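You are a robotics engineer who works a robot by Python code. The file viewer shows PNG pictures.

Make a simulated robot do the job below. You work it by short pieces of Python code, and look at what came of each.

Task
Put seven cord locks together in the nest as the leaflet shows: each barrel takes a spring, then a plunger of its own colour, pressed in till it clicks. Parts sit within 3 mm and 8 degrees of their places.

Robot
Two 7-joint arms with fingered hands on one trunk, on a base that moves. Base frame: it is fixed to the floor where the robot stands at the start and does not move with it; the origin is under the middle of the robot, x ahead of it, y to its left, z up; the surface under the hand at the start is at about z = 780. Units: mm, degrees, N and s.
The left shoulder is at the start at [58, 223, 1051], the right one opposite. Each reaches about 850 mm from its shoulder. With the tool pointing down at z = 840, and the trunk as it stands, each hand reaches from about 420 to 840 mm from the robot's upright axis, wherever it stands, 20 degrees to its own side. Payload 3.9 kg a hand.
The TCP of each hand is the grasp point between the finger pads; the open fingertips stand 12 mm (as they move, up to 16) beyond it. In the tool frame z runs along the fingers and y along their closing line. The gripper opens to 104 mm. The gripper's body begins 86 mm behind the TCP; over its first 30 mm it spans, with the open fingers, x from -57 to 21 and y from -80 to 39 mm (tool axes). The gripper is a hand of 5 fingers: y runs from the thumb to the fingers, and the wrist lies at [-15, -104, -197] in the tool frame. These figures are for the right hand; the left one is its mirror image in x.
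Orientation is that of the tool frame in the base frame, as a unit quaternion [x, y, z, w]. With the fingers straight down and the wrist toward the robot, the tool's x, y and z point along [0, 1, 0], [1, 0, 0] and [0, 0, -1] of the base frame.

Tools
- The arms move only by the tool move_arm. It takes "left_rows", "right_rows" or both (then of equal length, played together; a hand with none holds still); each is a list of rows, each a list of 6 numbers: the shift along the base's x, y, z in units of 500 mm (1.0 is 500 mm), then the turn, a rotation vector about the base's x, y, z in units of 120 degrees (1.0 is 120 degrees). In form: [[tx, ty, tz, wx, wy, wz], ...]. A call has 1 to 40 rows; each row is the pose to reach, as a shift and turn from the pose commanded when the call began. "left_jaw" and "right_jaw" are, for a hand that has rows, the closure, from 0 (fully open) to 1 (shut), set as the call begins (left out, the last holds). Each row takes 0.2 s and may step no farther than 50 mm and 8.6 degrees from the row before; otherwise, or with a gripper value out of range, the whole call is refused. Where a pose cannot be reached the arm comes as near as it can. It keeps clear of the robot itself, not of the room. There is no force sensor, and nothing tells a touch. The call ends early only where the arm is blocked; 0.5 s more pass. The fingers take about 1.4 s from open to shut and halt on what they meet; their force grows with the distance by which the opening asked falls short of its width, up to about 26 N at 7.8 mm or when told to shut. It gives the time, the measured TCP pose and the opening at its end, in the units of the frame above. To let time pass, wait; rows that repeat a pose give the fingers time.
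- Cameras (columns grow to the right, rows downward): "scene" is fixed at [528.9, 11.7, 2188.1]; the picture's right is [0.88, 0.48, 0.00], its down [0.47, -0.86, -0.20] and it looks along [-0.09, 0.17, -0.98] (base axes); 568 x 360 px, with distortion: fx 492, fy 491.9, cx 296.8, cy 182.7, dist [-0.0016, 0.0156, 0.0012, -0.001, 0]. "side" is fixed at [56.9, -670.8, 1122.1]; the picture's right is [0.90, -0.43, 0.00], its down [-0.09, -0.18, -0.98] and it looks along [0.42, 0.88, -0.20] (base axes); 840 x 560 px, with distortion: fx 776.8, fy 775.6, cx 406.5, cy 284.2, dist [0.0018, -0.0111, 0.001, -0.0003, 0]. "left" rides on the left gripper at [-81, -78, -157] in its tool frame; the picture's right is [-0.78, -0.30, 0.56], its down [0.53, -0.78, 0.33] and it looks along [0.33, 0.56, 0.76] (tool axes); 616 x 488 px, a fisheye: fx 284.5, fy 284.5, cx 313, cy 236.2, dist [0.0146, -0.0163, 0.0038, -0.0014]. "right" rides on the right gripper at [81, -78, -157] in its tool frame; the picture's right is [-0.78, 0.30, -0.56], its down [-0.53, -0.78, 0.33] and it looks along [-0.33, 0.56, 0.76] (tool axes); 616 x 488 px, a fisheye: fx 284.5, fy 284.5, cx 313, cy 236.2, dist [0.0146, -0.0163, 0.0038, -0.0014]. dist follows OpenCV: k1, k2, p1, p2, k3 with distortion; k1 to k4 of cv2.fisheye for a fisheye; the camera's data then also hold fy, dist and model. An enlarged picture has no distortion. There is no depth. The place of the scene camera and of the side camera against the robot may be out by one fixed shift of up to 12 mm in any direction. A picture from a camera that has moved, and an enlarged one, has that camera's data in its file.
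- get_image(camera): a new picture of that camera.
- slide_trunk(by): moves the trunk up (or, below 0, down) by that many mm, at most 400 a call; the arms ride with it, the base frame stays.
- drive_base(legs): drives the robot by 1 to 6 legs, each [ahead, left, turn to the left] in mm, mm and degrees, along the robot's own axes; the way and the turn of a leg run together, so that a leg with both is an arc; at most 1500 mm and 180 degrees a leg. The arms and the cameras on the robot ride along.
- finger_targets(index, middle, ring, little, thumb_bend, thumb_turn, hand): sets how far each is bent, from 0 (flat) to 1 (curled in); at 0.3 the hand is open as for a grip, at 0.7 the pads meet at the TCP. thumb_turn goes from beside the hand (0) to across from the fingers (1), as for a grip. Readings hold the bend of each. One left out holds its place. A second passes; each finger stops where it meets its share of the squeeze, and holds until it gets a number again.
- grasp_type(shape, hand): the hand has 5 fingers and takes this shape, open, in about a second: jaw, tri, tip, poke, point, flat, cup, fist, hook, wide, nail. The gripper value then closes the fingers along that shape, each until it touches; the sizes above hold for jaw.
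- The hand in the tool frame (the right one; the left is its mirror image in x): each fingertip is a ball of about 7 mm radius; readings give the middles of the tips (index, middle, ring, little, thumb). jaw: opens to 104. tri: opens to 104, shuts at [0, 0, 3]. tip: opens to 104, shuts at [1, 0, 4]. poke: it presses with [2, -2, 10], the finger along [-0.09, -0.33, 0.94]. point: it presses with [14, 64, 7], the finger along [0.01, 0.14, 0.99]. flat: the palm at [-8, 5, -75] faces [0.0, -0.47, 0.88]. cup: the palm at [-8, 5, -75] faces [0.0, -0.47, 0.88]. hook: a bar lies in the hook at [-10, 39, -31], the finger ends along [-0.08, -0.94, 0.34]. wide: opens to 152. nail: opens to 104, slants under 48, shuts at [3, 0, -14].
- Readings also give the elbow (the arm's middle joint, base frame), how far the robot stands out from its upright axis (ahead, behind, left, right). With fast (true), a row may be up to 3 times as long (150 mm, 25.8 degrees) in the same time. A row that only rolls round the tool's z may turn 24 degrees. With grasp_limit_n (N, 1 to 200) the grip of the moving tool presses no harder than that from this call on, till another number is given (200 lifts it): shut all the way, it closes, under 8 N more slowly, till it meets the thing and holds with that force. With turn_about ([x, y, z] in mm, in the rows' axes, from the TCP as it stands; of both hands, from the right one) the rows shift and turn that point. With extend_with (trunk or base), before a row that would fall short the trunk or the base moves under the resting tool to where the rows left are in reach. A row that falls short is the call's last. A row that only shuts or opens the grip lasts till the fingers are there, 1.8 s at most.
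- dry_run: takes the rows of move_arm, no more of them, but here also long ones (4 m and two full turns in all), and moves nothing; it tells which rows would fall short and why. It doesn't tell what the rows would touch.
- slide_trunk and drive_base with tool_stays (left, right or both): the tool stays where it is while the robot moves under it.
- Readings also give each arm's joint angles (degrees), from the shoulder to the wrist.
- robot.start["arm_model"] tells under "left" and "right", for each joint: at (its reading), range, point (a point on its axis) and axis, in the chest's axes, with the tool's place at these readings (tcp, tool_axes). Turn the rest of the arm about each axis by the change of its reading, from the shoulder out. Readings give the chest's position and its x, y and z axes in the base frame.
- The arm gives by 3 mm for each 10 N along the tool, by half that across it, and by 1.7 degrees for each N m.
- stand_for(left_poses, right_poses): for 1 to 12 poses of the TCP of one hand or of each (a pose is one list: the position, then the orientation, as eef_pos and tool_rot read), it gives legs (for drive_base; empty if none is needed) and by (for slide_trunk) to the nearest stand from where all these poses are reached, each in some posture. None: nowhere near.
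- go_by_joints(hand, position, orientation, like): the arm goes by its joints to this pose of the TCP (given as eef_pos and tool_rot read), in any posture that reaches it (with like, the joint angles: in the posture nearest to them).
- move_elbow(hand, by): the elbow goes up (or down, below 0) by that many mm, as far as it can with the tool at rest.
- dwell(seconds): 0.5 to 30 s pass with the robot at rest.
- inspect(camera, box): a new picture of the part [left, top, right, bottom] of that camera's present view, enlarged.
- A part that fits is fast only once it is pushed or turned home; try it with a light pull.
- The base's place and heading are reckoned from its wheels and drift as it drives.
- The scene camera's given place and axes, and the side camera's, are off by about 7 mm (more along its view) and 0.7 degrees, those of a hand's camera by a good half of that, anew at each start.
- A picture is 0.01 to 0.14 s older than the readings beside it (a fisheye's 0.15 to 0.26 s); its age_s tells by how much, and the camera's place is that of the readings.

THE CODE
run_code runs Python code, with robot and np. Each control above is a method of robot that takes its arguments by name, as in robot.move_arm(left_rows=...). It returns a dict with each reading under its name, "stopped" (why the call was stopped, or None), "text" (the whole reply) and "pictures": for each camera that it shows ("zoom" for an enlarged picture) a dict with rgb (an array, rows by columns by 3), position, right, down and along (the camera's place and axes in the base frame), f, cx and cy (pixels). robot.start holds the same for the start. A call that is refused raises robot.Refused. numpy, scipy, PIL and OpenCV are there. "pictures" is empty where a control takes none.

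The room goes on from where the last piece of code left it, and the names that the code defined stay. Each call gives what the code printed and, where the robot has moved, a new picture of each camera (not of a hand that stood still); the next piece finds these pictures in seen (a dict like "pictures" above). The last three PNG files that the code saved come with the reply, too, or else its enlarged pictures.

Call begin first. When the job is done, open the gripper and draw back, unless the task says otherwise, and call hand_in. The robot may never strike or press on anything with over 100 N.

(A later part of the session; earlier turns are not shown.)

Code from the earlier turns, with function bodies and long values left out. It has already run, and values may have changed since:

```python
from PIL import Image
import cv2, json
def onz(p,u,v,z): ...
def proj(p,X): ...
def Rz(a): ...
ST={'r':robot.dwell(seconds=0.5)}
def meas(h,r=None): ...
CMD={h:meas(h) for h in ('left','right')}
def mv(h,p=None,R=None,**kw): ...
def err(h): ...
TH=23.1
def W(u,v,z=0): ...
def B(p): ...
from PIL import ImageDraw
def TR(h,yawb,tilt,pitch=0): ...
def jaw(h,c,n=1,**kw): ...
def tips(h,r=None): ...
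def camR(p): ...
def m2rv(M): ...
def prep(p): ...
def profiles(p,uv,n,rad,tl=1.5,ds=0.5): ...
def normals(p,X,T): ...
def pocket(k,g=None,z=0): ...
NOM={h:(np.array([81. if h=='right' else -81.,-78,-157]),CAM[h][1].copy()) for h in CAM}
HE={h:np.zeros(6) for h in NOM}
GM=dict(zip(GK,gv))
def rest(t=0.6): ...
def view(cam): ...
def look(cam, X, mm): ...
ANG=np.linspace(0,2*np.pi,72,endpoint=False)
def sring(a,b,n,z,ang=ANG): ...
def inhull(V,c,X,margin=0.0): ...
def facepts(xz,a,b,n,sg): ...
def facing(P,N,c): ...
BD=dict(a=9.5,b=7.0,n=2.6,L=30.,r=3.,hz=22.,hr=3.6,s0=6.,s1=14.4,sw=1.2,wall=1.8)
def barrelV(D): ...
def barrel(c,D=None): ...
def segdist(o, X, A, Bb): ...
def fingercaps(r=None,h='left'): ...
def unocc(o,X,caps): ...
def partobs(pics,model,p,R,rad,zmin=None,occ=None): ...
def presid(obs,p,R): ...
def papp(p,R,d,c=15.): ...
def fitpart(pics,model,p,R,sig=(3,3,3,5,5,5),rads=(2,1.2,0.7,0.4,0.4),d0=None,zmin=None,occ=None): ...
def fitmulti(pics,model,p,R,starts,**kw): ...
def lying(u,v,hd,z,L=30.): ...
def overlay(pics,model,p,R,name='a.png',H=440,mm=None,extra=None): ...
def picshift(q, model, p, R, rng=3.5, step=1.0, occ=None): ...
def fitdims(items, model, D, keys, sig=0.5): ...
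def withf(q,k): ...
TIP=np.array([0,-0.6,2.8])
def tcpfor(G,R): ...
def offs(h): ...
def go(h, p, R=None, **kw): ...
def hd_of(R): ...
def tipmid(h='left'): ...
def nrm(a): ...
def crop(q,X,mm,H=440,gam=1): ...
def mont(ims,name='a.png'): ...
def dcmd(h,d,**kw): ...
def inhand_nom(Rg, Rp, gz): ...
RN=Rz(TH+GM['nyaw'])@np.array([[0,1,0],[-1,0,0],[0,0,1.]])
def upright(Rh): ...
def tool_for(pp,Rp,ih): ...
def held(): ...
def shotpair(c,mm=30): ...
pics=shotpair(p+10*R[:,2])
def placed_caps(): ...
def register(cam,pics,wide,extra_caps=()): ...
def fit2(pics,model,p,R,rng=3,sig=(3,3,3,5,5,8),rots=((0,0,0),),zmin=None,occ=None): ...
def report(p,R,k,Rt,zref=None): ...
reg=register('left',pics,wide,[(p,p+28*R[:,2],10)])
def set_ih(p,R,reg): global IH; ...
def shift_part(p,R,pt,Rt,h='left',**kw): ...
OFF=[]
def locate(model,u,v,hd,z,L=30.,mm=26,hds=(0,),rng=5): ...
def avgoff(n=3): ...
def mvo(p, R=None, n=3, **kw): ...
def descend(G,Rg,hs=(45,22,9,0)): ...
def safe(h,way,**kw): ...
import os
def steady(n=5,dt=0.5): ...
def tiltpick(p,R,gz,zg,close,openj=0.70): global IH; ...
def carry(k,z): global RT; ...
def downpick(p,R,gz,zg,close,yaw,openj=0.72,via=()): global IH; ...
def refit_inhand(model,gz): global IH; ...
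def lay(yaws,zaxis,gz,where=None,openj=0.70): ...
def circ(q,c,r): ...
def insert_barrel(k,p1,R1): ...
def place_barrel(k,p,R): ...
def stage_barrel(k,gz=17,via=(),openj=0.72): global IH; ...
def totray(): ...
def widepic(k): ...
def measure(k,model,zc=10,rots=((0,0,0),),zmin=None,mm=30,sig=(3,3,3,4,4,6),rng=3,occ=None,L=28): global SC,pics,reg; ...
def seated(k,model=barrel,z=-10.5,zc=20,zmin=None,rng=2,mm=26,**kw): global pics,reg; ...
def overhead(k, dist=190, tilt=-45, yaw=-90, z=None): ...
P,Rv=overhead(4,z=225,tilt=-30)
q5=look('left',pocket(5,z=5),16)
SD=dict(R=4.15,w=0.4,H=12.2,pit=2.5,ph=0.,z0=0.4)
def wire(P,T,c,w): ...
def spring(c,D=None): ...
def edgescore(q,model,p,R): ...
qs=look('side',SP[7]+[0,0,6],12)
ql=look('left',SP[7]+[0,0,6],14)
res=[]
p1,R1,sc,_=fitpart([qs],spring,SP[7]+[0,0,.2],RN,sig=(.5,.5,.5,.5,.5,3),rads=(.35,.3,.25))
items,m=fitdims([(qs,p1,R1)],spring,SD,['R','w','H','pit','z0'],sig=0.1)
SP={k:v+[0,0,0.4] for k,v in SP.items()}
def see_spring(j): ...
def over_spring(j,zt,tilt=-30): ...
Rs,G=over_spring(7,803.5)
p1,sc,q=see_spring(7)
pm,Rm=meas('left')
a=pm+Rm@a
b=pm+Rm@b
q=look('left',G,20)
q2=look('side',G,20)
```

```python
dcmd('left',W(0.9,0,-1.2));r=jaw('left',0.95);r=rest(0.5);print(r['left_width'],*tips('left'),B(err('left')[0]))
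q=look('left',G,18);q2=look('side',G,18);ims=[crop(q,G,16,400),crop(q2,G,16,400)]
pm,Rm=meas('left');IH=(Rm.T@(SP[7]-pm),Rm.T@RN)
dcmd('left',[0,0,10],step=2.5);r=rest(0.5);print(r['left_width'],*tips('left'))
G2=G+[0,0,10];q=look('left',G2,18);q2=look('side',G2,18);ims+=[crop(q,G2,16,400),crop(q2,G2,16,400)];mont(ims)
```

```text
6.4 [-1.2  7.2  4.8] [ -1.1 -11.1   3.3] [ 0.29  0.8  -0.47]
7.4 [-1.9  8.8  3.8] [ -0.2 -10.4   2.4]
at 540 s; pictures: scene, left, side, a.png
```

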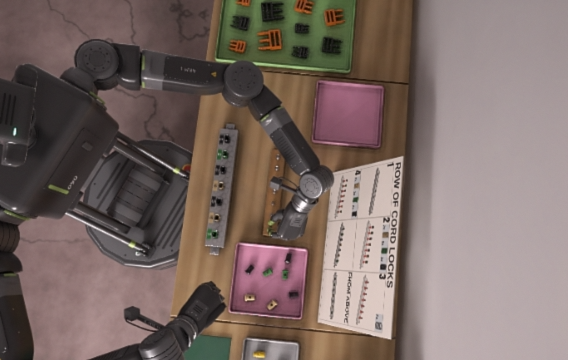

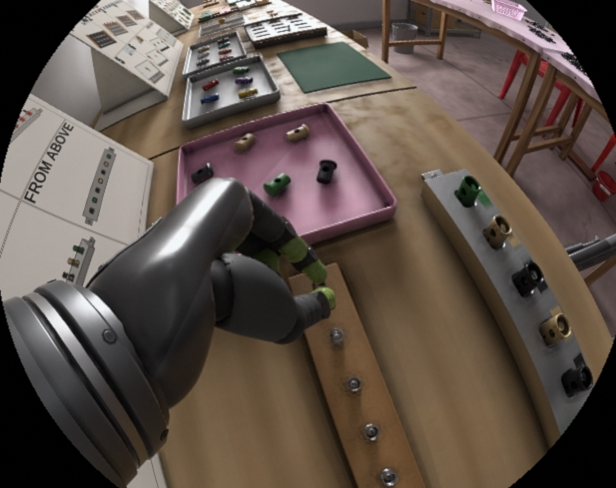

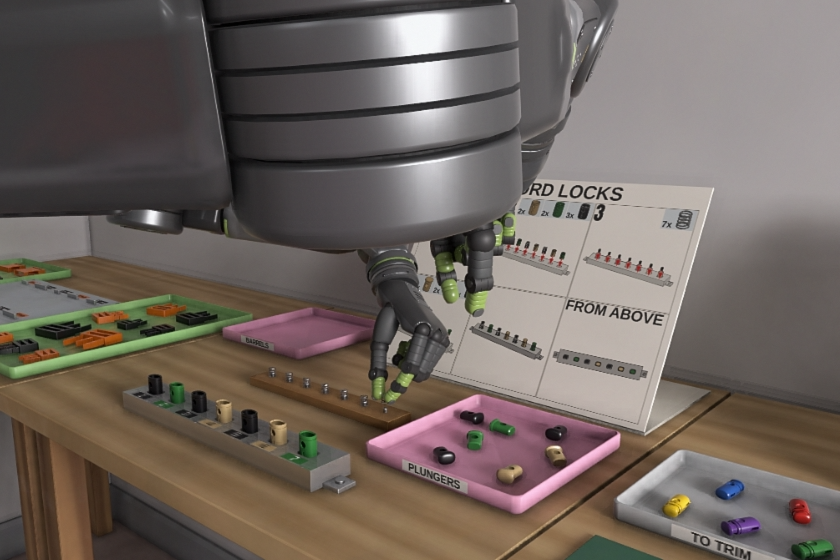

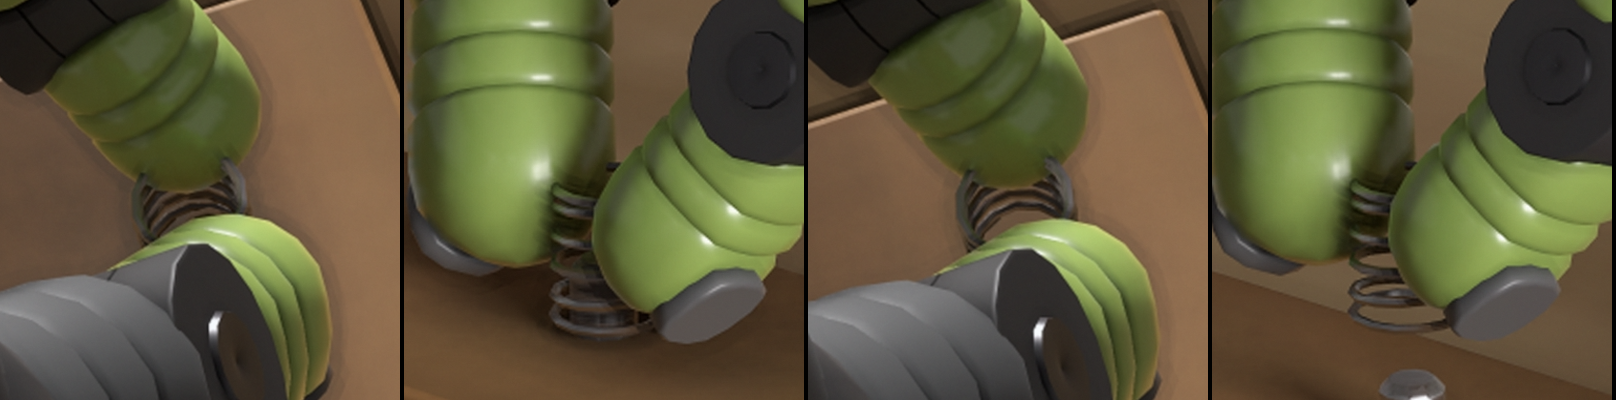

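```python
ZT=GM['nz']+19.7
def greenmask(q):
    if 'gm' not in q:
        f=cv2.GaussianBlur(q['rgb'].astype(np.float32),(0,0),1.5);m=((f[...,1]>f[...,0]*1.06+1)&(f[...,1]>f[...,2]*1.45+2)).astype(np.uint8)
        k=max(3,int(0.5*q['f']/np.linalg.norm(q['position']-meas('left')[0]))|1);q['gm']=cv2.dilate(m,np.ones((k,k),np.uint8))
    return q['gm']
def notgreen(q,X):
    uv=np.round(proj(q,X)).astype(int);m=greenmask(q);uv[:,0]=uv[:,0].clip(0,m.shape[1]-1);uv[:,1]=uv[:,1].clip(0,m.shape[0]-1);return m[uv[:,1],uv[:,0]]==0
def tipcaps(sh=2.2):
    C=fingercaps();return [(a,b,r-(sh if i in (0,2) else 0)) for i,(a,b,r) in enumerate(C)]
def spapp(p,R,d): return papp(p,R,d,c=6.)
def fit_spring(pics,p,R,span=1.6):
    best=None
    for du in np.arange(-span,span+.01,0.8):
        for dv in np.arange(-span,span+.01,0.8):
            for dz in (-0.8,0,0.8):
                pp=p+W(du,dv,dz);tot=0
                for q in pics:
                    if 'cache' not in q:
                        Xl,Tl=spring(R.T@(q['position']-p));X=Xl@R.T+p;ok=unocc(q['position'],X,q['caps']);q['cache']=(Xl[ok],Tl[ok])
                    Xl,Tl=q['cache'];X=Xl@R.T+pp;ok=notgreen(q,X)
                    if ok.sum()<3: continue
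                    uv,n,L=normals(q,X[ok],Tl[ok]@R.T);s,G=profiles(q,uv,n,2);tot+=np.sum(np.sqrt(np.minimum(G.max(1),12)/12))/np.sqrt(len(Xl))
                tot-=0.1*(du*du+dv*dv+dz*dz)
                best=(best or [])+[(tot,du,dv,dz)]
    best.sort(reverse=True);out=[]
    for t,du,dv,dz in best[:8]:
        p1,R1,sc,obs=fitpart(pics,spring,p+W(du,dv,dz),R,sig=(.7,.7,.7,1.5,1.5,3),rads=(.4,.3,.25),occ=notgreen)
        if obs: out.append((sc*np.sqrt(sum(b['N'] for b in obs)),p1,R1,sc))
    o=max(out,key=lambda o:o[0]);return o[1:]
def ov_spring(pics,p,R,extra,name='a.png',H=520,mm=13):
    out=[]
    for q in pics:
        c=p+R[:,2]*3;k=q['f']/np.linalg.norm(c-q['position']);u,v=proj(q,c)[0];s=H/(2*mm*k)
        I=Image.fromarray(crop(q,c,mm,H,gam=0.65));d=ImageDraw.Draw(I);X=spring(R.T@(q['position']-p))[0]@R.T+p;X=X[unocc(q['position'],X,q['caps'])&notgreen(q,X)]
        for P,col in ((X,'yellow'),(extra,'cyan')):
            for a,b in (proj(q,P)-[u,v])*s+H/2: d.ellipse([a-.7,b-.7,a+.7,b+.7],fill=col)
        out.append(np.array(I))
    mont(out,name)
def rim(k): return sring(BD['a']-.25,BD['b']-.25,BD['n'],19.7,ANG[::2])@RN.T+pocket(k)
def measure_spring(k,span=1.6):
    global pics,reg,SC
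    rest(0.7);p,R=held();pics=shotpair(p+3*R[:,2],18);wide=widepic(k);reg=register('left',pics,wide,[(p,p+10*R[:,2],6)])
    for q in pics: q['caps']=tipcaps()
    p1,R1,SC=fit_spring(pics,p+reg[0][:3],R,span);old=IH;set_ih(p1,R1,reg)
    print('sc %.2f reg'%SC,B(reg[0][:3]).round(1),'inhand d',(IH[0]-old[0]).round(1),m2rv(IH[1]@old[1].T).round(1),'w',ST['r']['left_width'],'| bottom-rim',B(p1-pocket(k,z=19.7)),'tilt',B(m2rv(R1@RN.T)).round(1))
    ov_spring(pics,p1,R1,rim(k));return p1,R1
def carry_spring(k,h=5):
    pt,Rt=tool_for(pocket(k,z=19.7+h),RN,IH);Rt=CMD['left'][1]
    safe('left',[(np.r_[CMD['left'][0][:2],862],None),(np.r_[(pt+W(0.8,-1.1))[:2],862],None)],step=35);mv('left',pt+W(0.8,-1.1,-1),step=8)
carry_spring(7);p1,R1=measure_spring(7)
```

```text
sc 0.54 reg [ 0.2 -0.3  0.4] inhand d [ 0.  -0.9 -0. ] [ 0.1  0.1 -0.1] w 7.3 | bottom-rim [-0.47  0.49  4.86] tilt [ 0.2 -0.3  0. ]
at 544 s; pictures: scene, left, side, a.png
```

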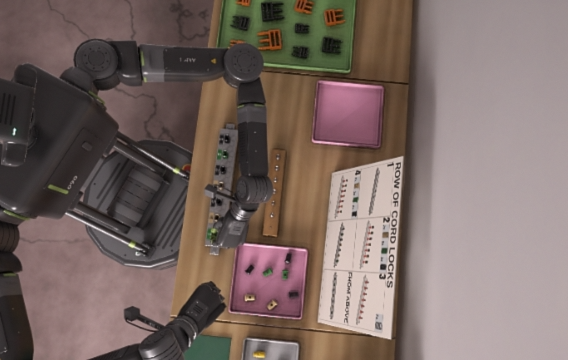

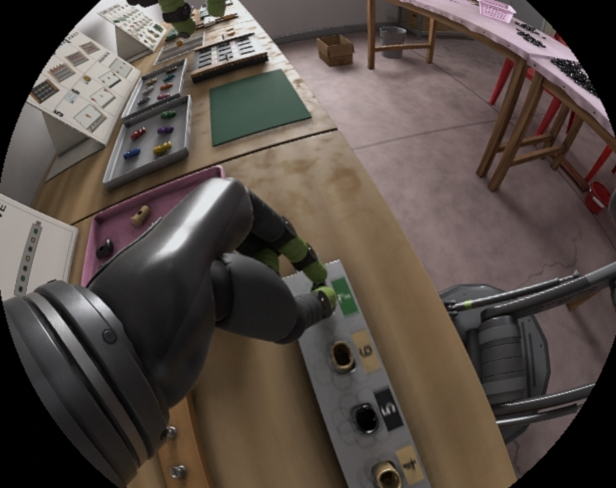

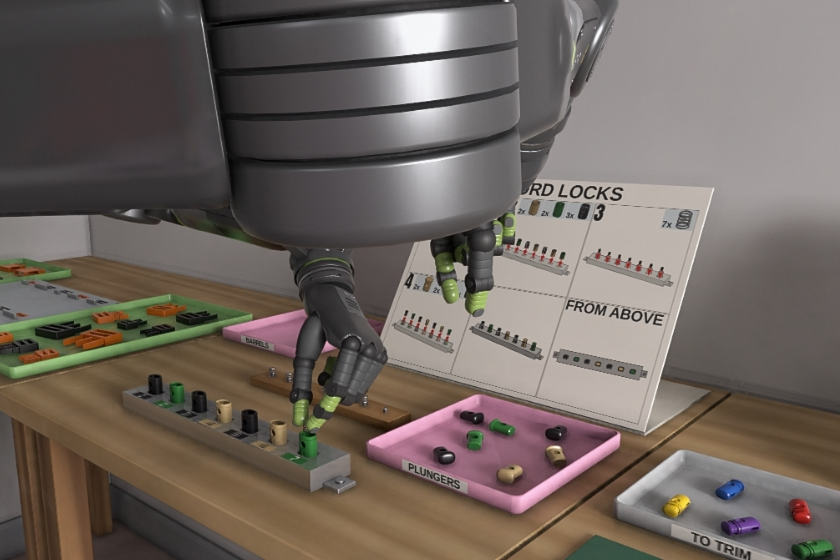

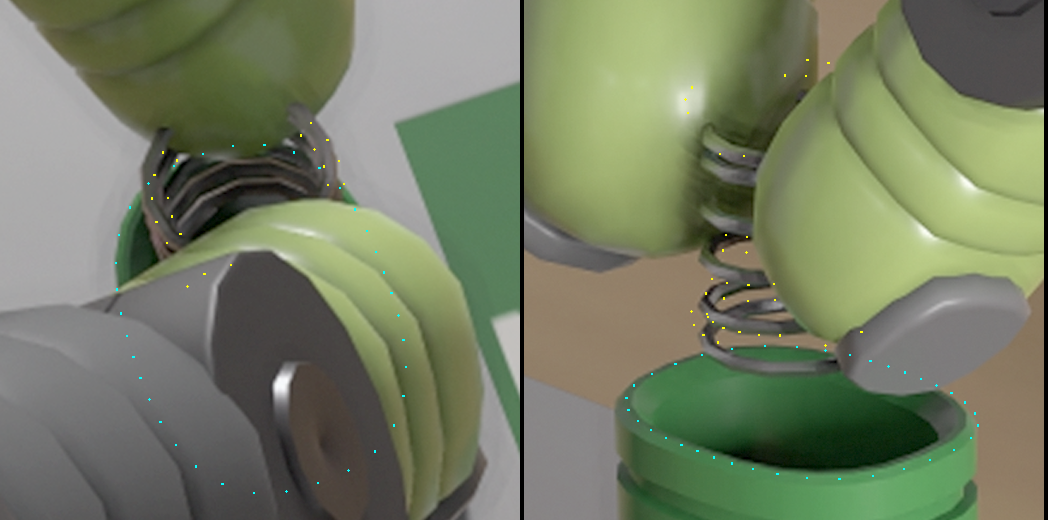

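```python
def greenmask(q):
    if 'gm2' not in q:
        f=cv2.GaussianBlur(q['rgb'].astype(np.float32),(0,0),1.2);q['gm2']=((f[...,1]>f[...,0]*1.06+1)&(f[...,1]>f[...,2]*1.6+2)).astype(np.uint8)
    return q['gm2']
def normgrad(q,X,T):
    uv,n,L=normals(q,X,T);s,G=profiles(q,uv,n,1);return G[:,len(s)//2]
def spring_scan(pics,p,R,su=1.6,sz=2.5):
    ql,qs=pics;res={}
    # each picture on its own: best sideways shift of the wire pattern
    out=[]
    for q in pics:
        Rc=camR(q);c=p+6*R[:,2];d=c-q['position'];d/=np.linalg.norm(d);e1=np.cross(Rc[:,1],d);e1/=np.linalg.norm(e1);e2=np.cross(d,e1)
        Xl,Tl=spring(R.T@(q['position']-p));T=Tl@R.T;X0=Xl@R.T+p
        if q['cam']=='left': k=Xl[:,2]>8;X0=X0[k];T=T[k]
        a=np.arange(-sz,sz+.01,0.125);uv,n,L=normals(q,X0,T);J=np.c_[(proj(q,c+e1)-proj(q,c))[0],(proj(q,c+e2)-proj(q,c))[0]]
        F=prep(q);gx=cv2.Sobel(F,cv2.CV_32F,1,0)/8;gy=cv2.Sobel(F,cv2.CV_32F,0,1)/8;gm=greenmask(q).astype(np.float32)
        vis=unocc(q['position'],X0,q['caps']);uv=uv[vis];n=n[vis]
        A,Bq=np.meshgrid(a,a,indexing='ij');S=np.c_[A.ravel(),Bq.ravel()]@J.T;Q=(uv[None]+S[:,None]).astype(np.float32)
        g=np.linalg.norm(cv2.remap(gx,Q[...,0],Q[...,1],cv2.INTER_LINEAR)*n[None,:,0,None]+cv2.remap(gy,Q[...,0],Q[...,1],cv2.INTER_LINEAR)*n[None,:,1,None],axis=2)
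        sc=(np.sqrt(np.minimum(g,10)/10)).mean(1).reshape(A.shape);out.append((sc,a,e1,e2))
    best=None
    from scipy.interpolate import RegularGridInterpolator as RG
    g=np.arange(-su,su+.01,0.1);gz=np.arange(-sz,sz+.01,0.1);D=np.stack(np.meshgrid(g,g,gz,indexing='ij'),-1).reshape(-1,3)@Rz(TH).T
    tot=sum(RG((a,a),(sc-np.median(sc))/sc.std(),bounds_error=False,fill_value=0)(np.c_[D@e1,D@e2]) for sc,a,e1,e2 in out)-0.15*np.sum(D**2,1)
    i=tot.argmax();far=np.linalg.norm(D-D[i],axis=1)>0.9
    return p+D[i],tot[i],tot[far].max()
p0=p1.copy();pp,s1,s2=spring_scan(pics,p0,R1);print(B(pp-pocket(7,z=19.7)),s1,s2);ov_spring(pics,pp,R1,rim(7))
```

```text
[-0.07  1.29  3.06] 3.8125586908810996 3.5487587543635173
at 544 s; pictures: a.png
```

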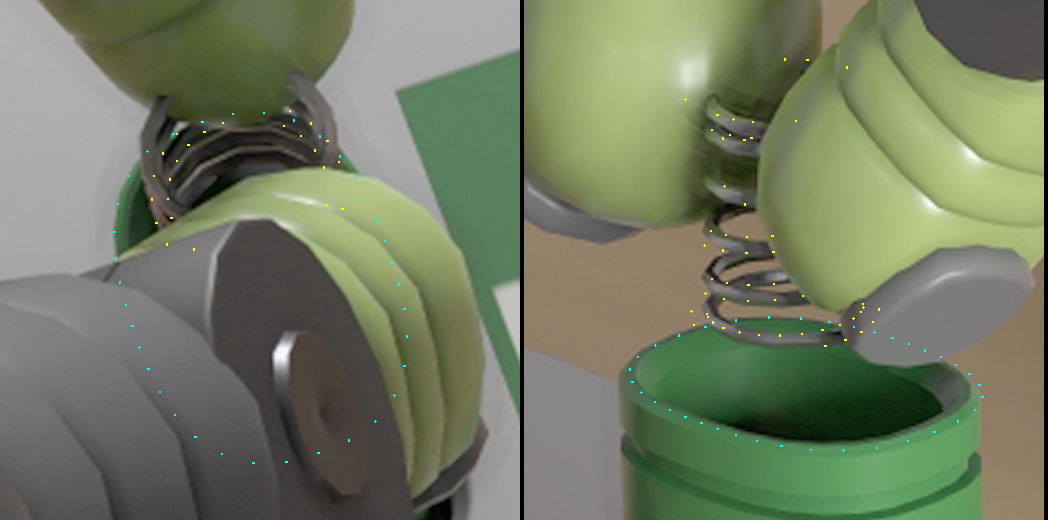

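```python
def gradscore(q,uv,n,S):
    F=prep(q);gx=cv2.Sobel(F,cv2.CV_32F,1,0)/8;gy=cv2.Sobel(F,cv2.CV_32F,0,1)/8;Q=(uv[None]+S[:,None]).astype(np.float32)
    g=np.linalg.norm(cv2.remap(gx,Q[...,0],Q[...,1],cv2.INTER_LINEAR)*n[None,:,0,None]+cv2.remap(gy,Q[...,0],Q[...,1],cv2.INTER_LINEAR)*n[None,:,1,None],axis=2)
    return np.sqrt(np.minimum(g,10)/10).mean(1)
def spring_scan(pics,p,R,su=1.8,sz=2.5):
    ql,q=pics;c=p+6*R[:,2];d=c-q['position'];d/=np.linalg.norm(d);e1=np.cross([0,0,-1],d);e1/=np.linalg.norm(e1);e2=np.array([0,0,1.])
    Xl,Tl=spring(R.T@(q['position']-p));X0=Xl@R.T+p;k=((X0-c)@e1<0.5)&(Xl[:,2]<8.5);uv,n,L=normals(q,X0[k],Tl[k]@R.T)
    J=np.c_[(proj(q,c+e1)-proj(q,c))[0],(proj(q,c+e2)-proj(q,c))[0]];A=np.stack(np.meshgrid(np.arange(-su,su+.01,.1),np.arange(-sz,sz+.01,.1),indexing='ij'),-1).reshape(-1,2)
    sc=gradscore(q,uv,n,A@J.T);i=sc.argmax();s1,s2=sc[i],sc[np.linalg.norm(A-A[i],axis=1)>0.9].max();p=p+A[i,0]*e1+A[i,1]*e2
    # slide along the side camera's sight line till both flanks fit in the hand picture
    U=RN[:,1];X=[];T=[]
    for sg in (-1,1):
        for an in np.radians([-24,-12,0,12,24]):
            X.append(p+R[:,2]*(SD['H']-.4)+(SD['R']+SD['w'])*(sg*np.cos(an)*U+np.sin(an)*RN[:,0]));T.append(-sg*np.sin(an)*U+np.cos(an)*RN[:,0])
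    X=np.array(X);T=np.array(T);uv,n,L=normals(ql,X,T);ts=np.arange(-3,3.01,.1);S=np.array([(proj(ql,X.mean(0)+t*d)-proj(ql,X.mean(0)))[0] for t in ts])
    sl=gradscore(ql,uv,n,S);j=sl.argmax();l2=sl[abs(ts-ts[j])>0.9].max()
    return p+ts[j]*d,np.array([s1,s2,sl[j],l2])
def ov_spring(pics,p,R,extra,name='a.png',H=480,mm=12):
    out=[]
    for q in pics:
        c=p+R[:,2]*(3 if q['cam']=='side' else 9);k=q['f']/np.linalg.norm(c-q['position']);u,v=proj(q,c)[0];s=H/(2*mm*k)
        I=Image.fromarray(crop(q,c,mm,H,gam=0.65));d=ImageDraw.Draw(I);r=SD['R']+SD['w']
        X=sring(r,r,2,SD['H']-.4 if q['cam']=='left' else SD['w'],ANG[::2])@R.T+p
        for P,col in ((X,'yellow'),(extra,'cyan')):
            for a,b in (proj(q,P)-[u,v])*s+H/2: d.ellipse([a-.7,b-.7,a+.7,b+.7],fill=col)
        out.append(np.array(I))
    mont(out,name)
def measure_spring(k,sz=2.5):
    global pics,reg,SC
    rest(0.7);p,R=held();pics=shotpair(p+3*R[:,2],18);wide=widepic(k);reg=register('left',pics,wide,[(p,p+10*R[:,2],6)])
    p1,SC=spring_scan(pics,p+reg[0][:3],R,sz=sz);old=IH;set_ih(p1,R,reg)
    print('sc',SC,'inhand d',(IH[0]-old[0]).round(1),'w',ST['r']['left_width'],'| bottom-rim',B(p1-pocket(k,z=19.7)))
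    ov_spring(pics,p1,R,rim(k));return p1,R
pp,s=spring_scan(pics,p0,R1);print(B(pp-pocket(7,z=19.7)),s);set_ih(pp,R1,reg)
dcmd('left',W(0,-0.5,-2.5),step=1.5);p1,R1=measure_spring(7,sz=1.2)
```

```text
[-0.53 -0.33  3.61] [0.76 0.76 0.84 0.75]
sc [0.8  0.68 0.87 0.75] inhand d [-0.2 -0.2 -0.2] w 7.3 | bottom-rim [-0.78 -0.94  1.61]
at 545 s; pictures: scene, side, a.png
```

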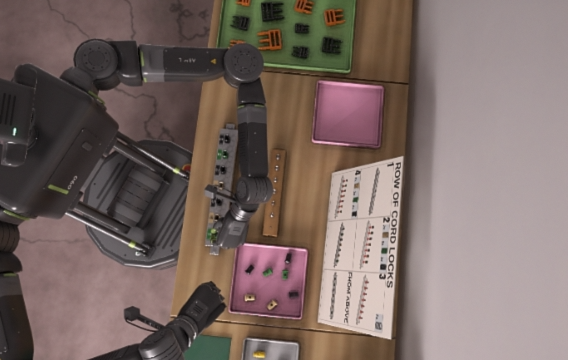

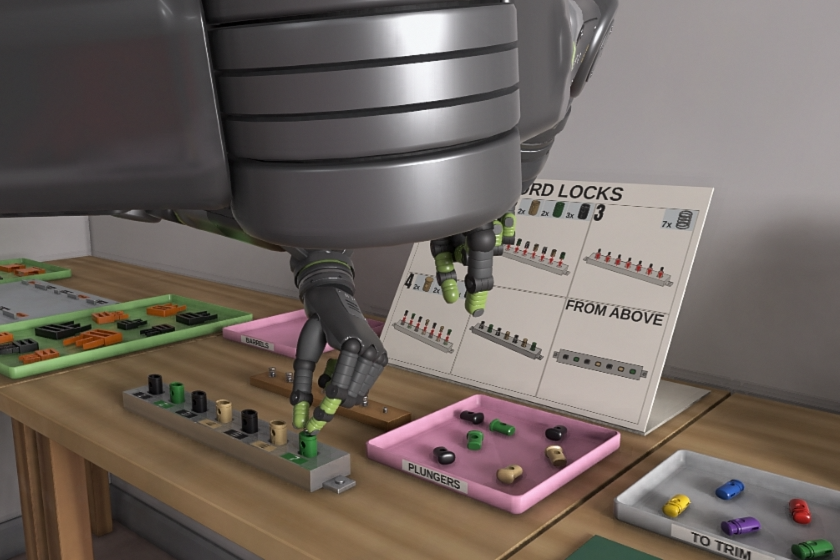

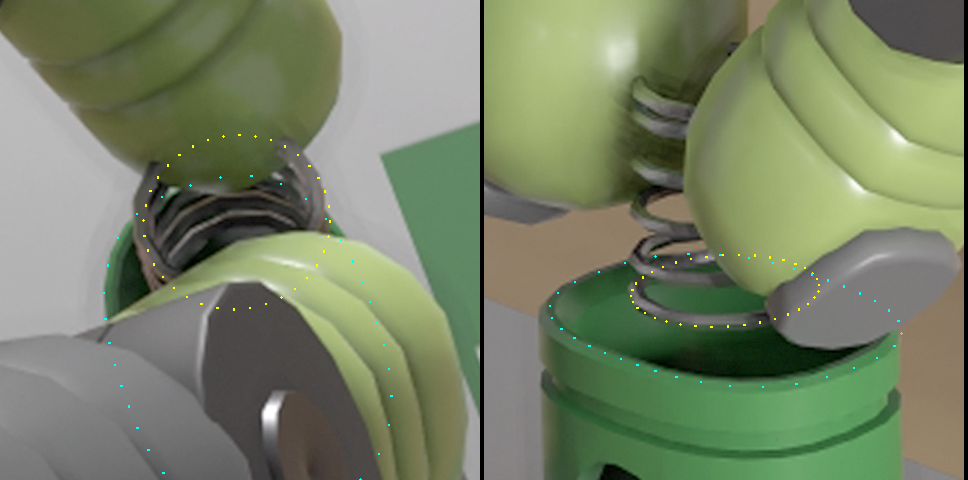

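```python
dcmd('left',W(0.35,0.55,-1));dcmd('left',[0,0,-2.6],step=1.3);p1,R1=measure_spring(7,sz=1.2);im=np.array(Image.open('a.png'));Image.fromarray(im).save('b.png')
e=B(p1-pocket(7,z=19.7))
def peek(k,up=18):
    P,Rv=overhead(k,z=222,tilt=-30);a=CMD['left'][0]
    safe('left',[(np.r_[a[:2],max(a[2],P[2])],None),(P+W(0,-2.5),Rv)],step=25);rest(0.5);q=look('left',pocket(k,z=5),16);s=look('side',pocket(k,z=10),16)
    return [crop(q,pocket(k,z=10),12,400,gam=0.45),crop(s,pocket(k,z=10),15,400,gam=0.6)]
if np.hypot(*e[:2])<1.0 and e[2]<-0.8:
    jaw('left',0.84);rest(0.5);dcmd('left',[0,0,10],step=5);mont(peek(7))
```

```text
sc [0.76 0.7  0.91 0.82] inhand d [0.  0.4 0.3] w 7.3 | bottom-rim [ 0.11 -0.02 -2.01]
at 551 s; pictures: scene, left, side, b.png, a.png
```

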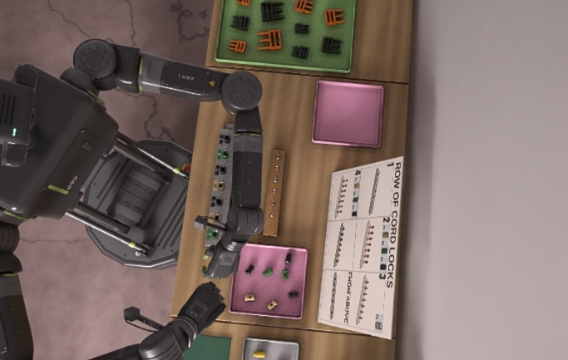

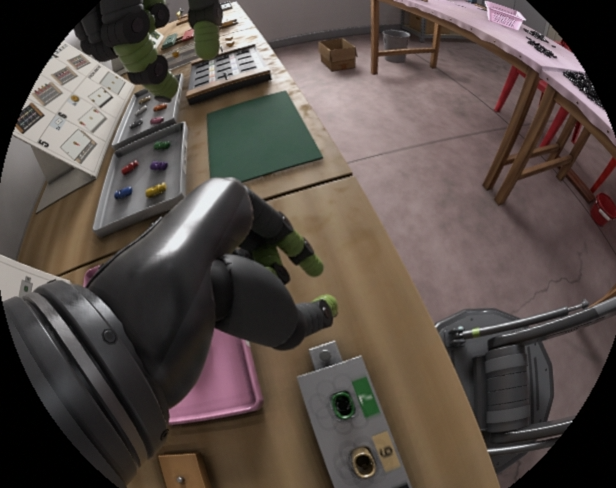

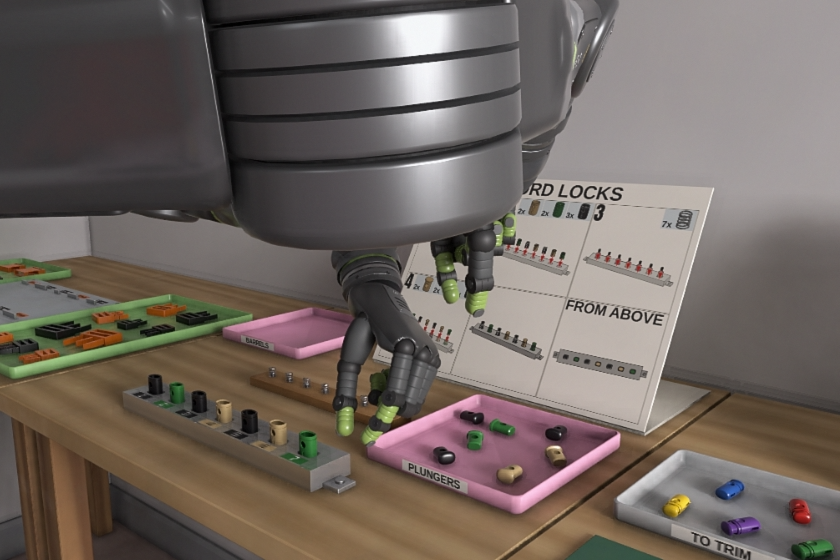

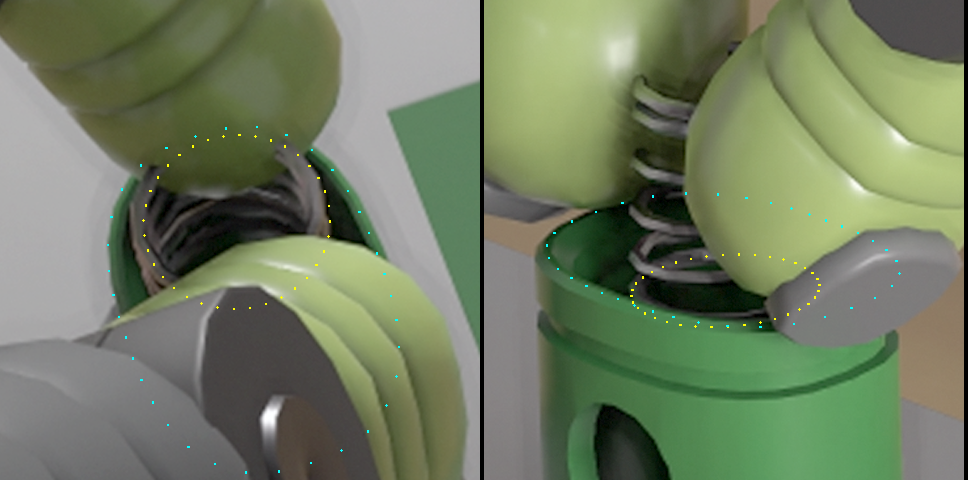

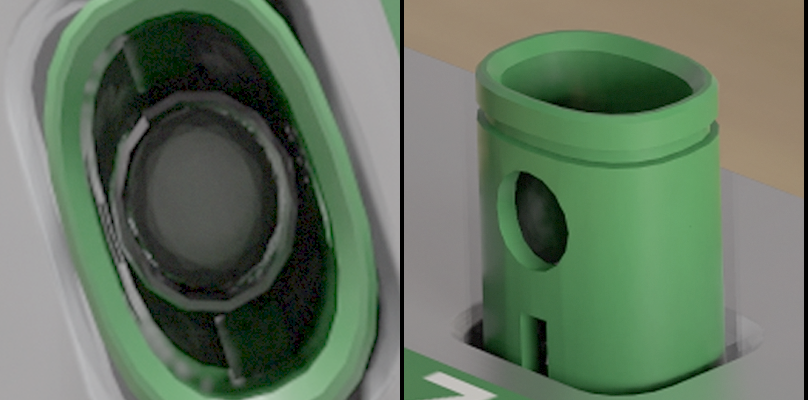

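```python
print('spring grip point in tool',IH[0]+9.3*IH[1][:,2])
def pick_spring(j,zt=802.3):
    global IH
    Rs=TR('left',-90+GM['nyaw'],-30);G=SP[j].copy();G[2]=zt;TP=np.array([-0.3,-0.6,3.2])
    jaw('left',0.80);a=CMD['left'][0]
    safe('left',[(np.r_[a[:2],max(a[2],862)],None),(np.r_[tcpfor(G,Rs)[:2],862],Rs)],step=35);mv('left',tcpfor(G+[0,0,14],Rs)+W(0.8,-1.0,-1),Rs,step=15);rest(0.5)
    dz=[]
    for hh in (7,2.5,0):
        p1,sc,q=see_spring(j);pm,Rm=meas('left');e=p1-(pm+Rm@TP);dz.append(err('left')[0][2]);ez=zt-((CMD['left'][0]+Rm@TP)[2]+np.mean(dz+[0.8]))
        print(' spring',j,'sc %.2f'%sc,'tips to spring',B(e)[:2],'dz %.1f'%ez)
        assert sc>0.3 and np.hypot(*e[:2])<4
        g=1 if hh>5 else 0.7;dcmd('left',[g*e[0],g*e[1],ez+hh],step=2.5);rest(0.5)
    r=jaw('left',0.95);r=rest(0.5)
    pm,Rm=meas('left');gp=np.array([-0.3,-1.2,3.2]);ax=Rm.T@[0,0,1.];IH=(gp-ax*(zt-SP[j][2]),Rm.T@RN)
    q2=look('side',G,18);dcmd('left',[0,0,10],step=2.5);print(' w',ST['r']['left_width'],*tips('left'));return crop(q2,G,16,300)
def drop_spring(k):
    carry_spring(k,5.5);p1,R1=measure_spring(k);e=B(p1-pocket(k,z=19.7));assert np.hypot(*e[:2])<2.8 and SC[0]>0.6
    tgt=np.array([-0.25,-0.1])
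    for h in (1.6,1.0,0.8):
        d=np.r_[tgt-e[:2],h-e[2]];dcmd('left',W(*d),step=2);p1,R1=measure_spring(k,sz=1.3);e=B(p1-pocket(k,z=19.7))
        if np.hypot(*(e[:2]-tgt))<0.8: break
    else: raise RuntimeError('not aligned')
    dcmd('left',W(*(0.8*(tgt-e[:2])),-0.5));dcmd('left',[0,0,-1.9-e[2]+0.5],step=1.3);p1,R1=measure_spring(k,sz=1.3);e=B(p1-pocket(k,z=19.7));im=np.array(Image.open('a.png').resize((726,360)))
    assert abs(e[0]-tgt[0])<0.8 and abs(e[1]-tgt[1])<1.0 and e[2]<-0.8,e
    jaw('left',0.84);rest(0.5);dcmd('left',[0,0,10],step=5);mont([im]+peek(k))
im=pick_spring(6);drop_spring(6)
```

```text
spring grip point in tool [-0.31 -0.3   3.46]
 spring 6 sc 0.67 tips to spring [-0.08  0.92] dz -13.3
 spring 6 sc 0.61 tips to spring [-0.37 -0.33] dz -7.2
 spring 6 sc 0.66 tips to spring [ 0.22 -0.61] dz -2.6
 w 5.0 [-1.2  7.5  3.9] [ -0.1 -12.3   3.6]
sc [0.92 0.85 0.87 0.85] inhand d [-0.4 -1.  -0.5] w 4.6 | bottom-rim [-0.46  0.42  6.09]
sc [0.93 0.83 0.95 0.83] inhand d [-0.2  0.2  0.1] w 3.8 | bottom-rim [-0.34  0.68  1.28]
sc [0.92 0.81 0.94 0.79] inhand d [-0.5  0.  -0.1] w 3.8 | bottom-rim [ 0.01 -0.63 -1.14]
at 575 s; pictures: scene, left, side, a.png
```

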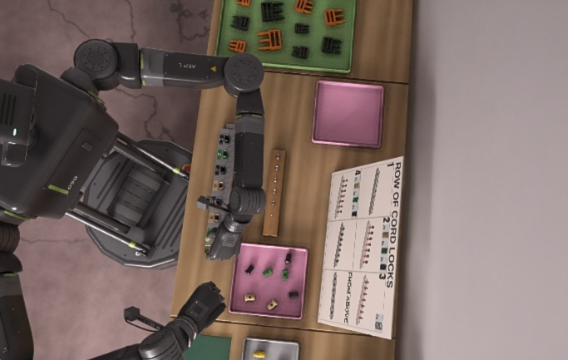

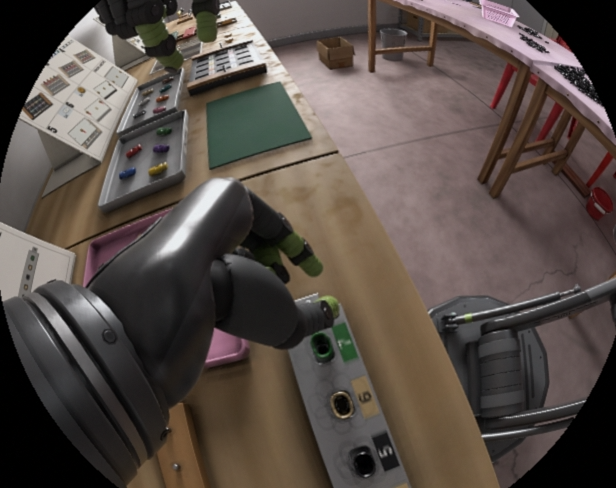

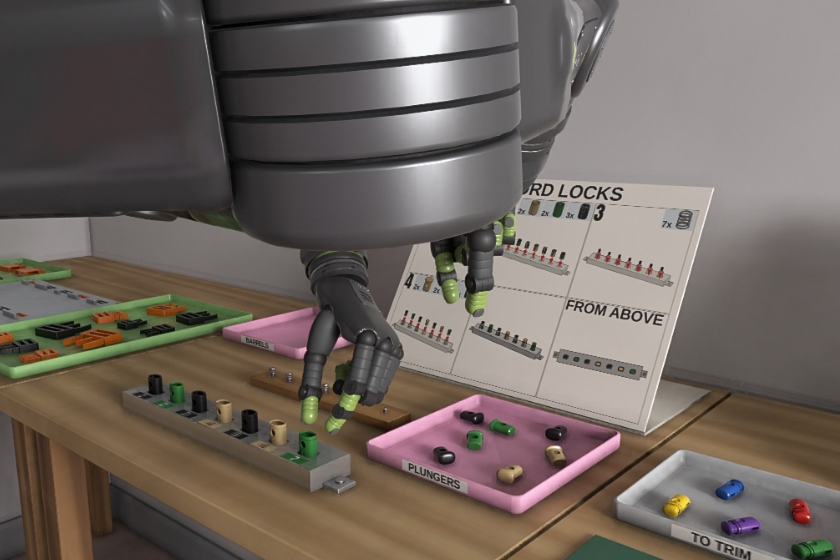

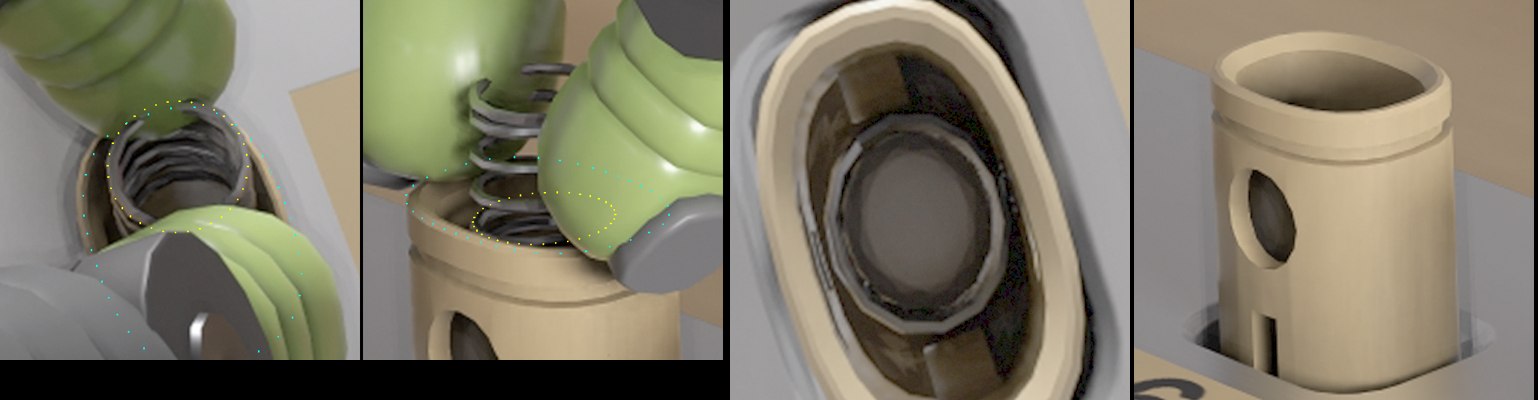

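```python
im=pick_spring(5,802.8);drop_spring(5)
```

```text
spring 5 sc 0.64 tips to spring [-0.56  0.24] dz -13.1
 spring 5 sc 0.58 tips to spring [1.09 3.31] dz -6.7
 spring 5 sc 0.66 tips to spring [ 0.27 -2.03] dz -2.8
 w 5.0 [-0.2 10.3  3.5] [ -0.3 -10.7   2.7]
sc [0.39 0.38 0.6  0.55] inhand d [ 2.6 -0.1  0.8] w 4.8 | bottom-rim [ 1.21 -0.9   3.6 ]
Traceback (most recent call last):
  File "code70", line 2, in <module>
    im=pick_spring(5,802.8);drop_spring(5)
                            ~~~~~~~~~~~^^^
  File "code69", line 18, in drop_spring
    carry_spring(k,5.5);p1,R1=measure_spring(k);e=B(p1-pocket(k,z=19.7));assert np.hypot(*e[:2])<2.8 and SC[0]>0.6
                                                                                ^^^^^^^^^^^^^^^^^^^^^^^^^^^^^^^^^^
AssertionError
at 592 s; pictures: scene, left, side, a.png
```

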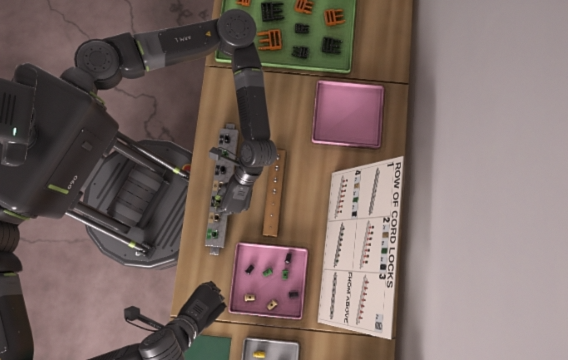

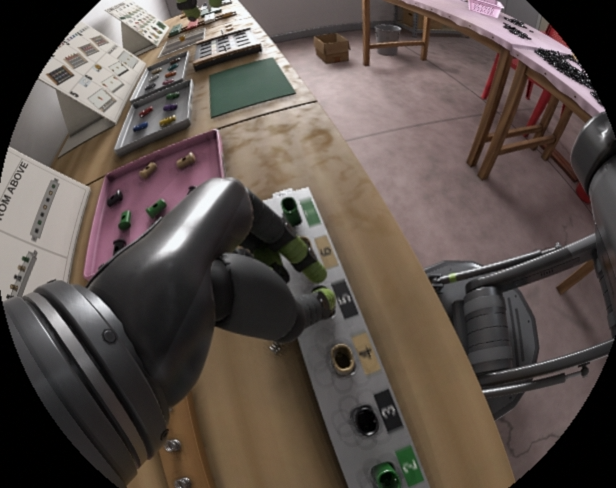

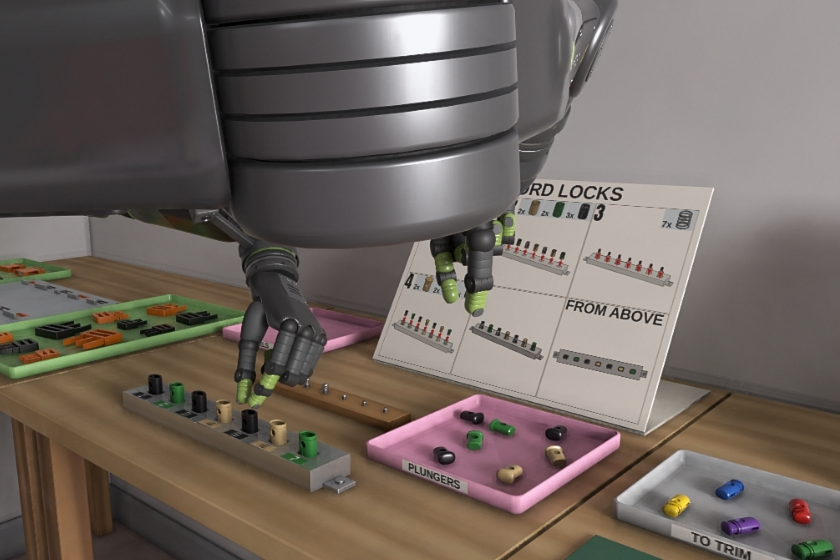

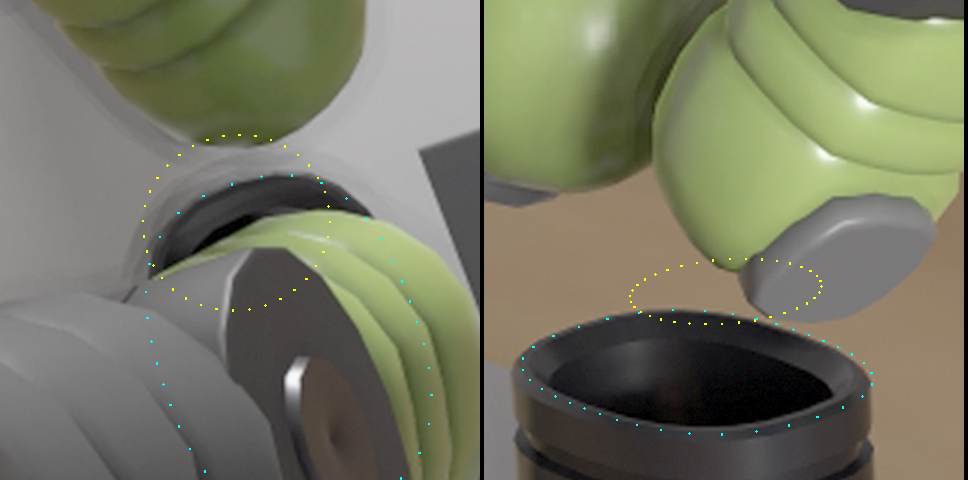

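```python
X=onz(view('left'),275,347,784.5);print(B(X))
safe('left',[(CMD['left'][0]+[0,0,35],None),(W(400,-10,865),TR('left',-90,-10))]);rest()
q=look('left',X,40);s=look('side',X,40);mont([im,crop(q,X,35,450),crop(s,X,35,450)])
```

```text
[322.14  14.39 784.5 ]
at 594 s; pictures: scene, left, side, a.png
```

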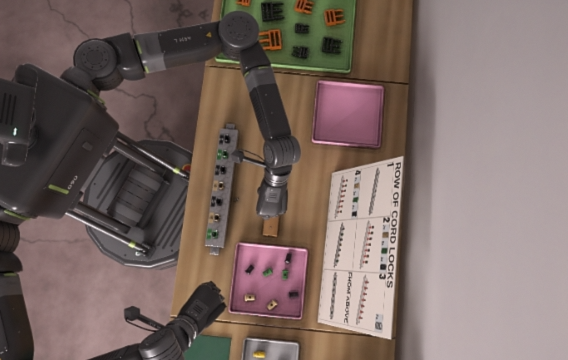

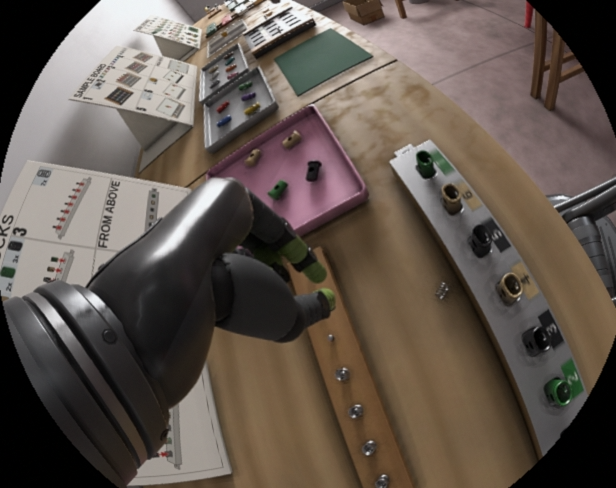

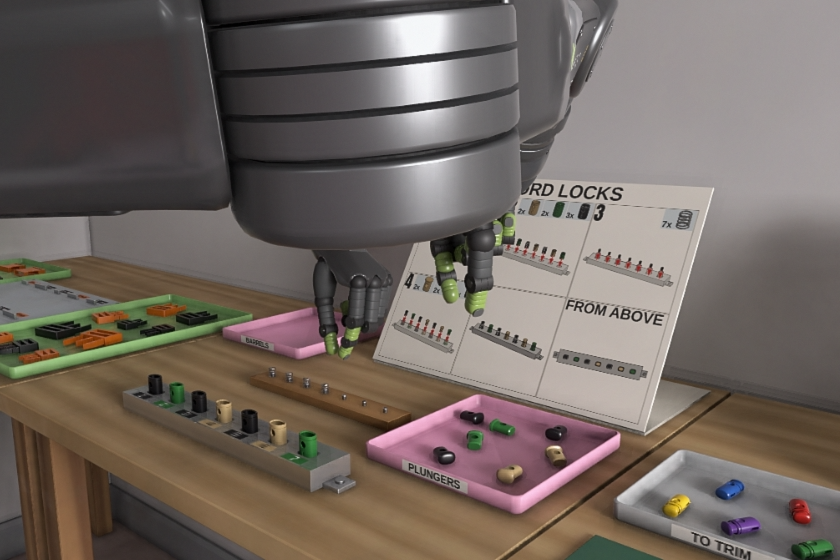

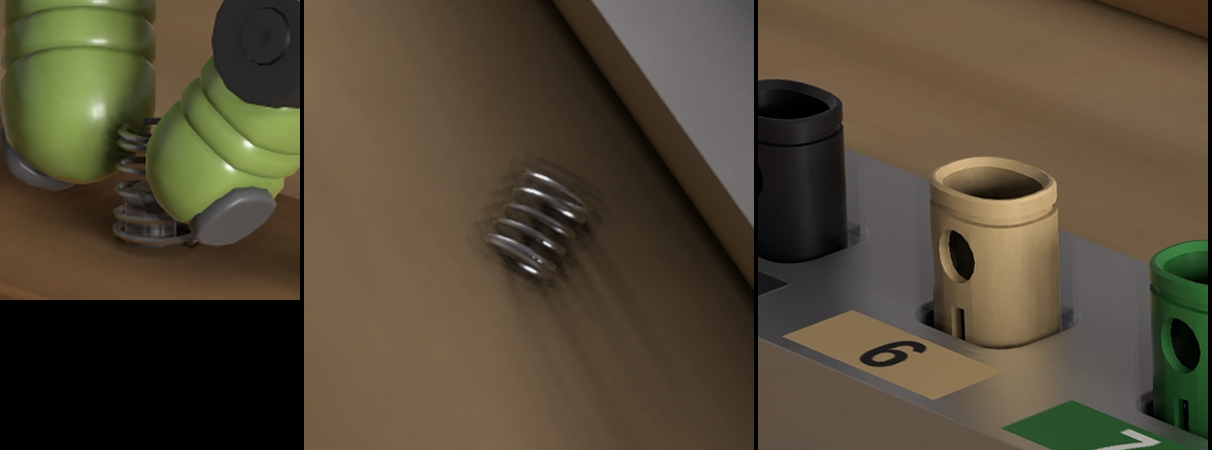

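```python
def pick_spring(j,zt=802.1,lim=6):
    global IH
    Rs=TR('left',-90+GM['nyaw'],-30);G=SP[j].copy();G[2]=zt;TP=np.array([-0.3,-0.6,3.2])
    jaw('left',0.80);a=CMD['left'][0]
    safe('left',[(np.r_[a[:2],max(a[2],862)],None),(np.r_[tcpfor(G,Rs)[:2],862],Rs)],step=35);mv('left',tcpfor(G+[0,0,14],Rs)+W(0.8,-1.0,-1),Rs,step=15);rest(0.5)
    dz=[]
    for hh in (7,2.5,0):
        p1,sc,q=see_spring(j);pm,Rm=meas('left');dev=B(p1-SP[j])[:2]
        if np.hypot(*dev)>1.9: print('  fit strays',dev);p1=SP[j]
        e=p1-(pm+Rm@TP);dz.append(err('left')[0][2]);ez=zt-((CMD['left'][0]+Rm@TP)[2]+np.mean(dz+[0.8]))
        print(' spring',j,'sc %.2f'%sc,'tips to spring',B(e)[:2],'dz %.1f'%ez)
        assert sc>0.3 and np.hypot(*e[:2])<4
        g=1 if hh>5 else 0.7;dcmd('left',[g*e[0],g*e[1],ez+hh],step=2.5);rest(0.5)
    r=jaw('left',1.0,grasp_limit_n=lim);r=rest(0.5)
    pm,Rm=meas('left');gp=np.array([-0.3,-1.2,3.2]);ax=Rm.T@[0,0,1.];IH=(gp-ax*(zt-SP[j][2]),Rm.T@RN)
    q2=look('side',G,18);dcmd('left',[0,0,10],step=2.5);print(' w',ST['r']['left_width'],*tips('left'));return crop(q2,G,16,300)
im=pick_spring(4);ims=steady(6)
G2=SP[4]+[0,0,19];mont([im,crop(look('side',G2,18),G2,16,300),crop(look('left',G2,18),G2,16,300)])
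```

```text
spring 4 sc 0.66 tips to spring [0.17 0.69] dz -14.0
 spring 4 sc 0.67 tips to spring [-0.52 -0.12] dz -6.8
 spring 4 sc 0.67 tips to spring [ 0.93 -0.35] dz -2.6
 w 7.5 [-1.1  7.8  3.8] [ -0.4 -11.4   3.3]
[0. 0.] 0.988 7.5 [-1.1  7.8  3.8] [ -0.4 -11.4   3.3]
[0. 0.] 0.988 7.5 [-1.1  7.8  3.8] [ -0.4 -11.4   3.3]
[ 0.16 -0.54] 0.95 7.0 [-0.8  9.3  4.1] [ -1.4 -12.    3. ]
[ 0.16 -0.6 ] 0.949 7.0 [-0.8  9.3  4.1] [ -1.4 -12.    3. ]
[ 0.16 -0.6 ] 0.948 7.0 [-0.8  9.3  4.1] [ -1.4 -12.    3. ]
[ 0.16 -0.6 ] 0.948 7.0 [-0.8  9.3  4.1] [ -1.4 -12.    3. ]
at 607 s; pictures: scene, left, side, a.png
```

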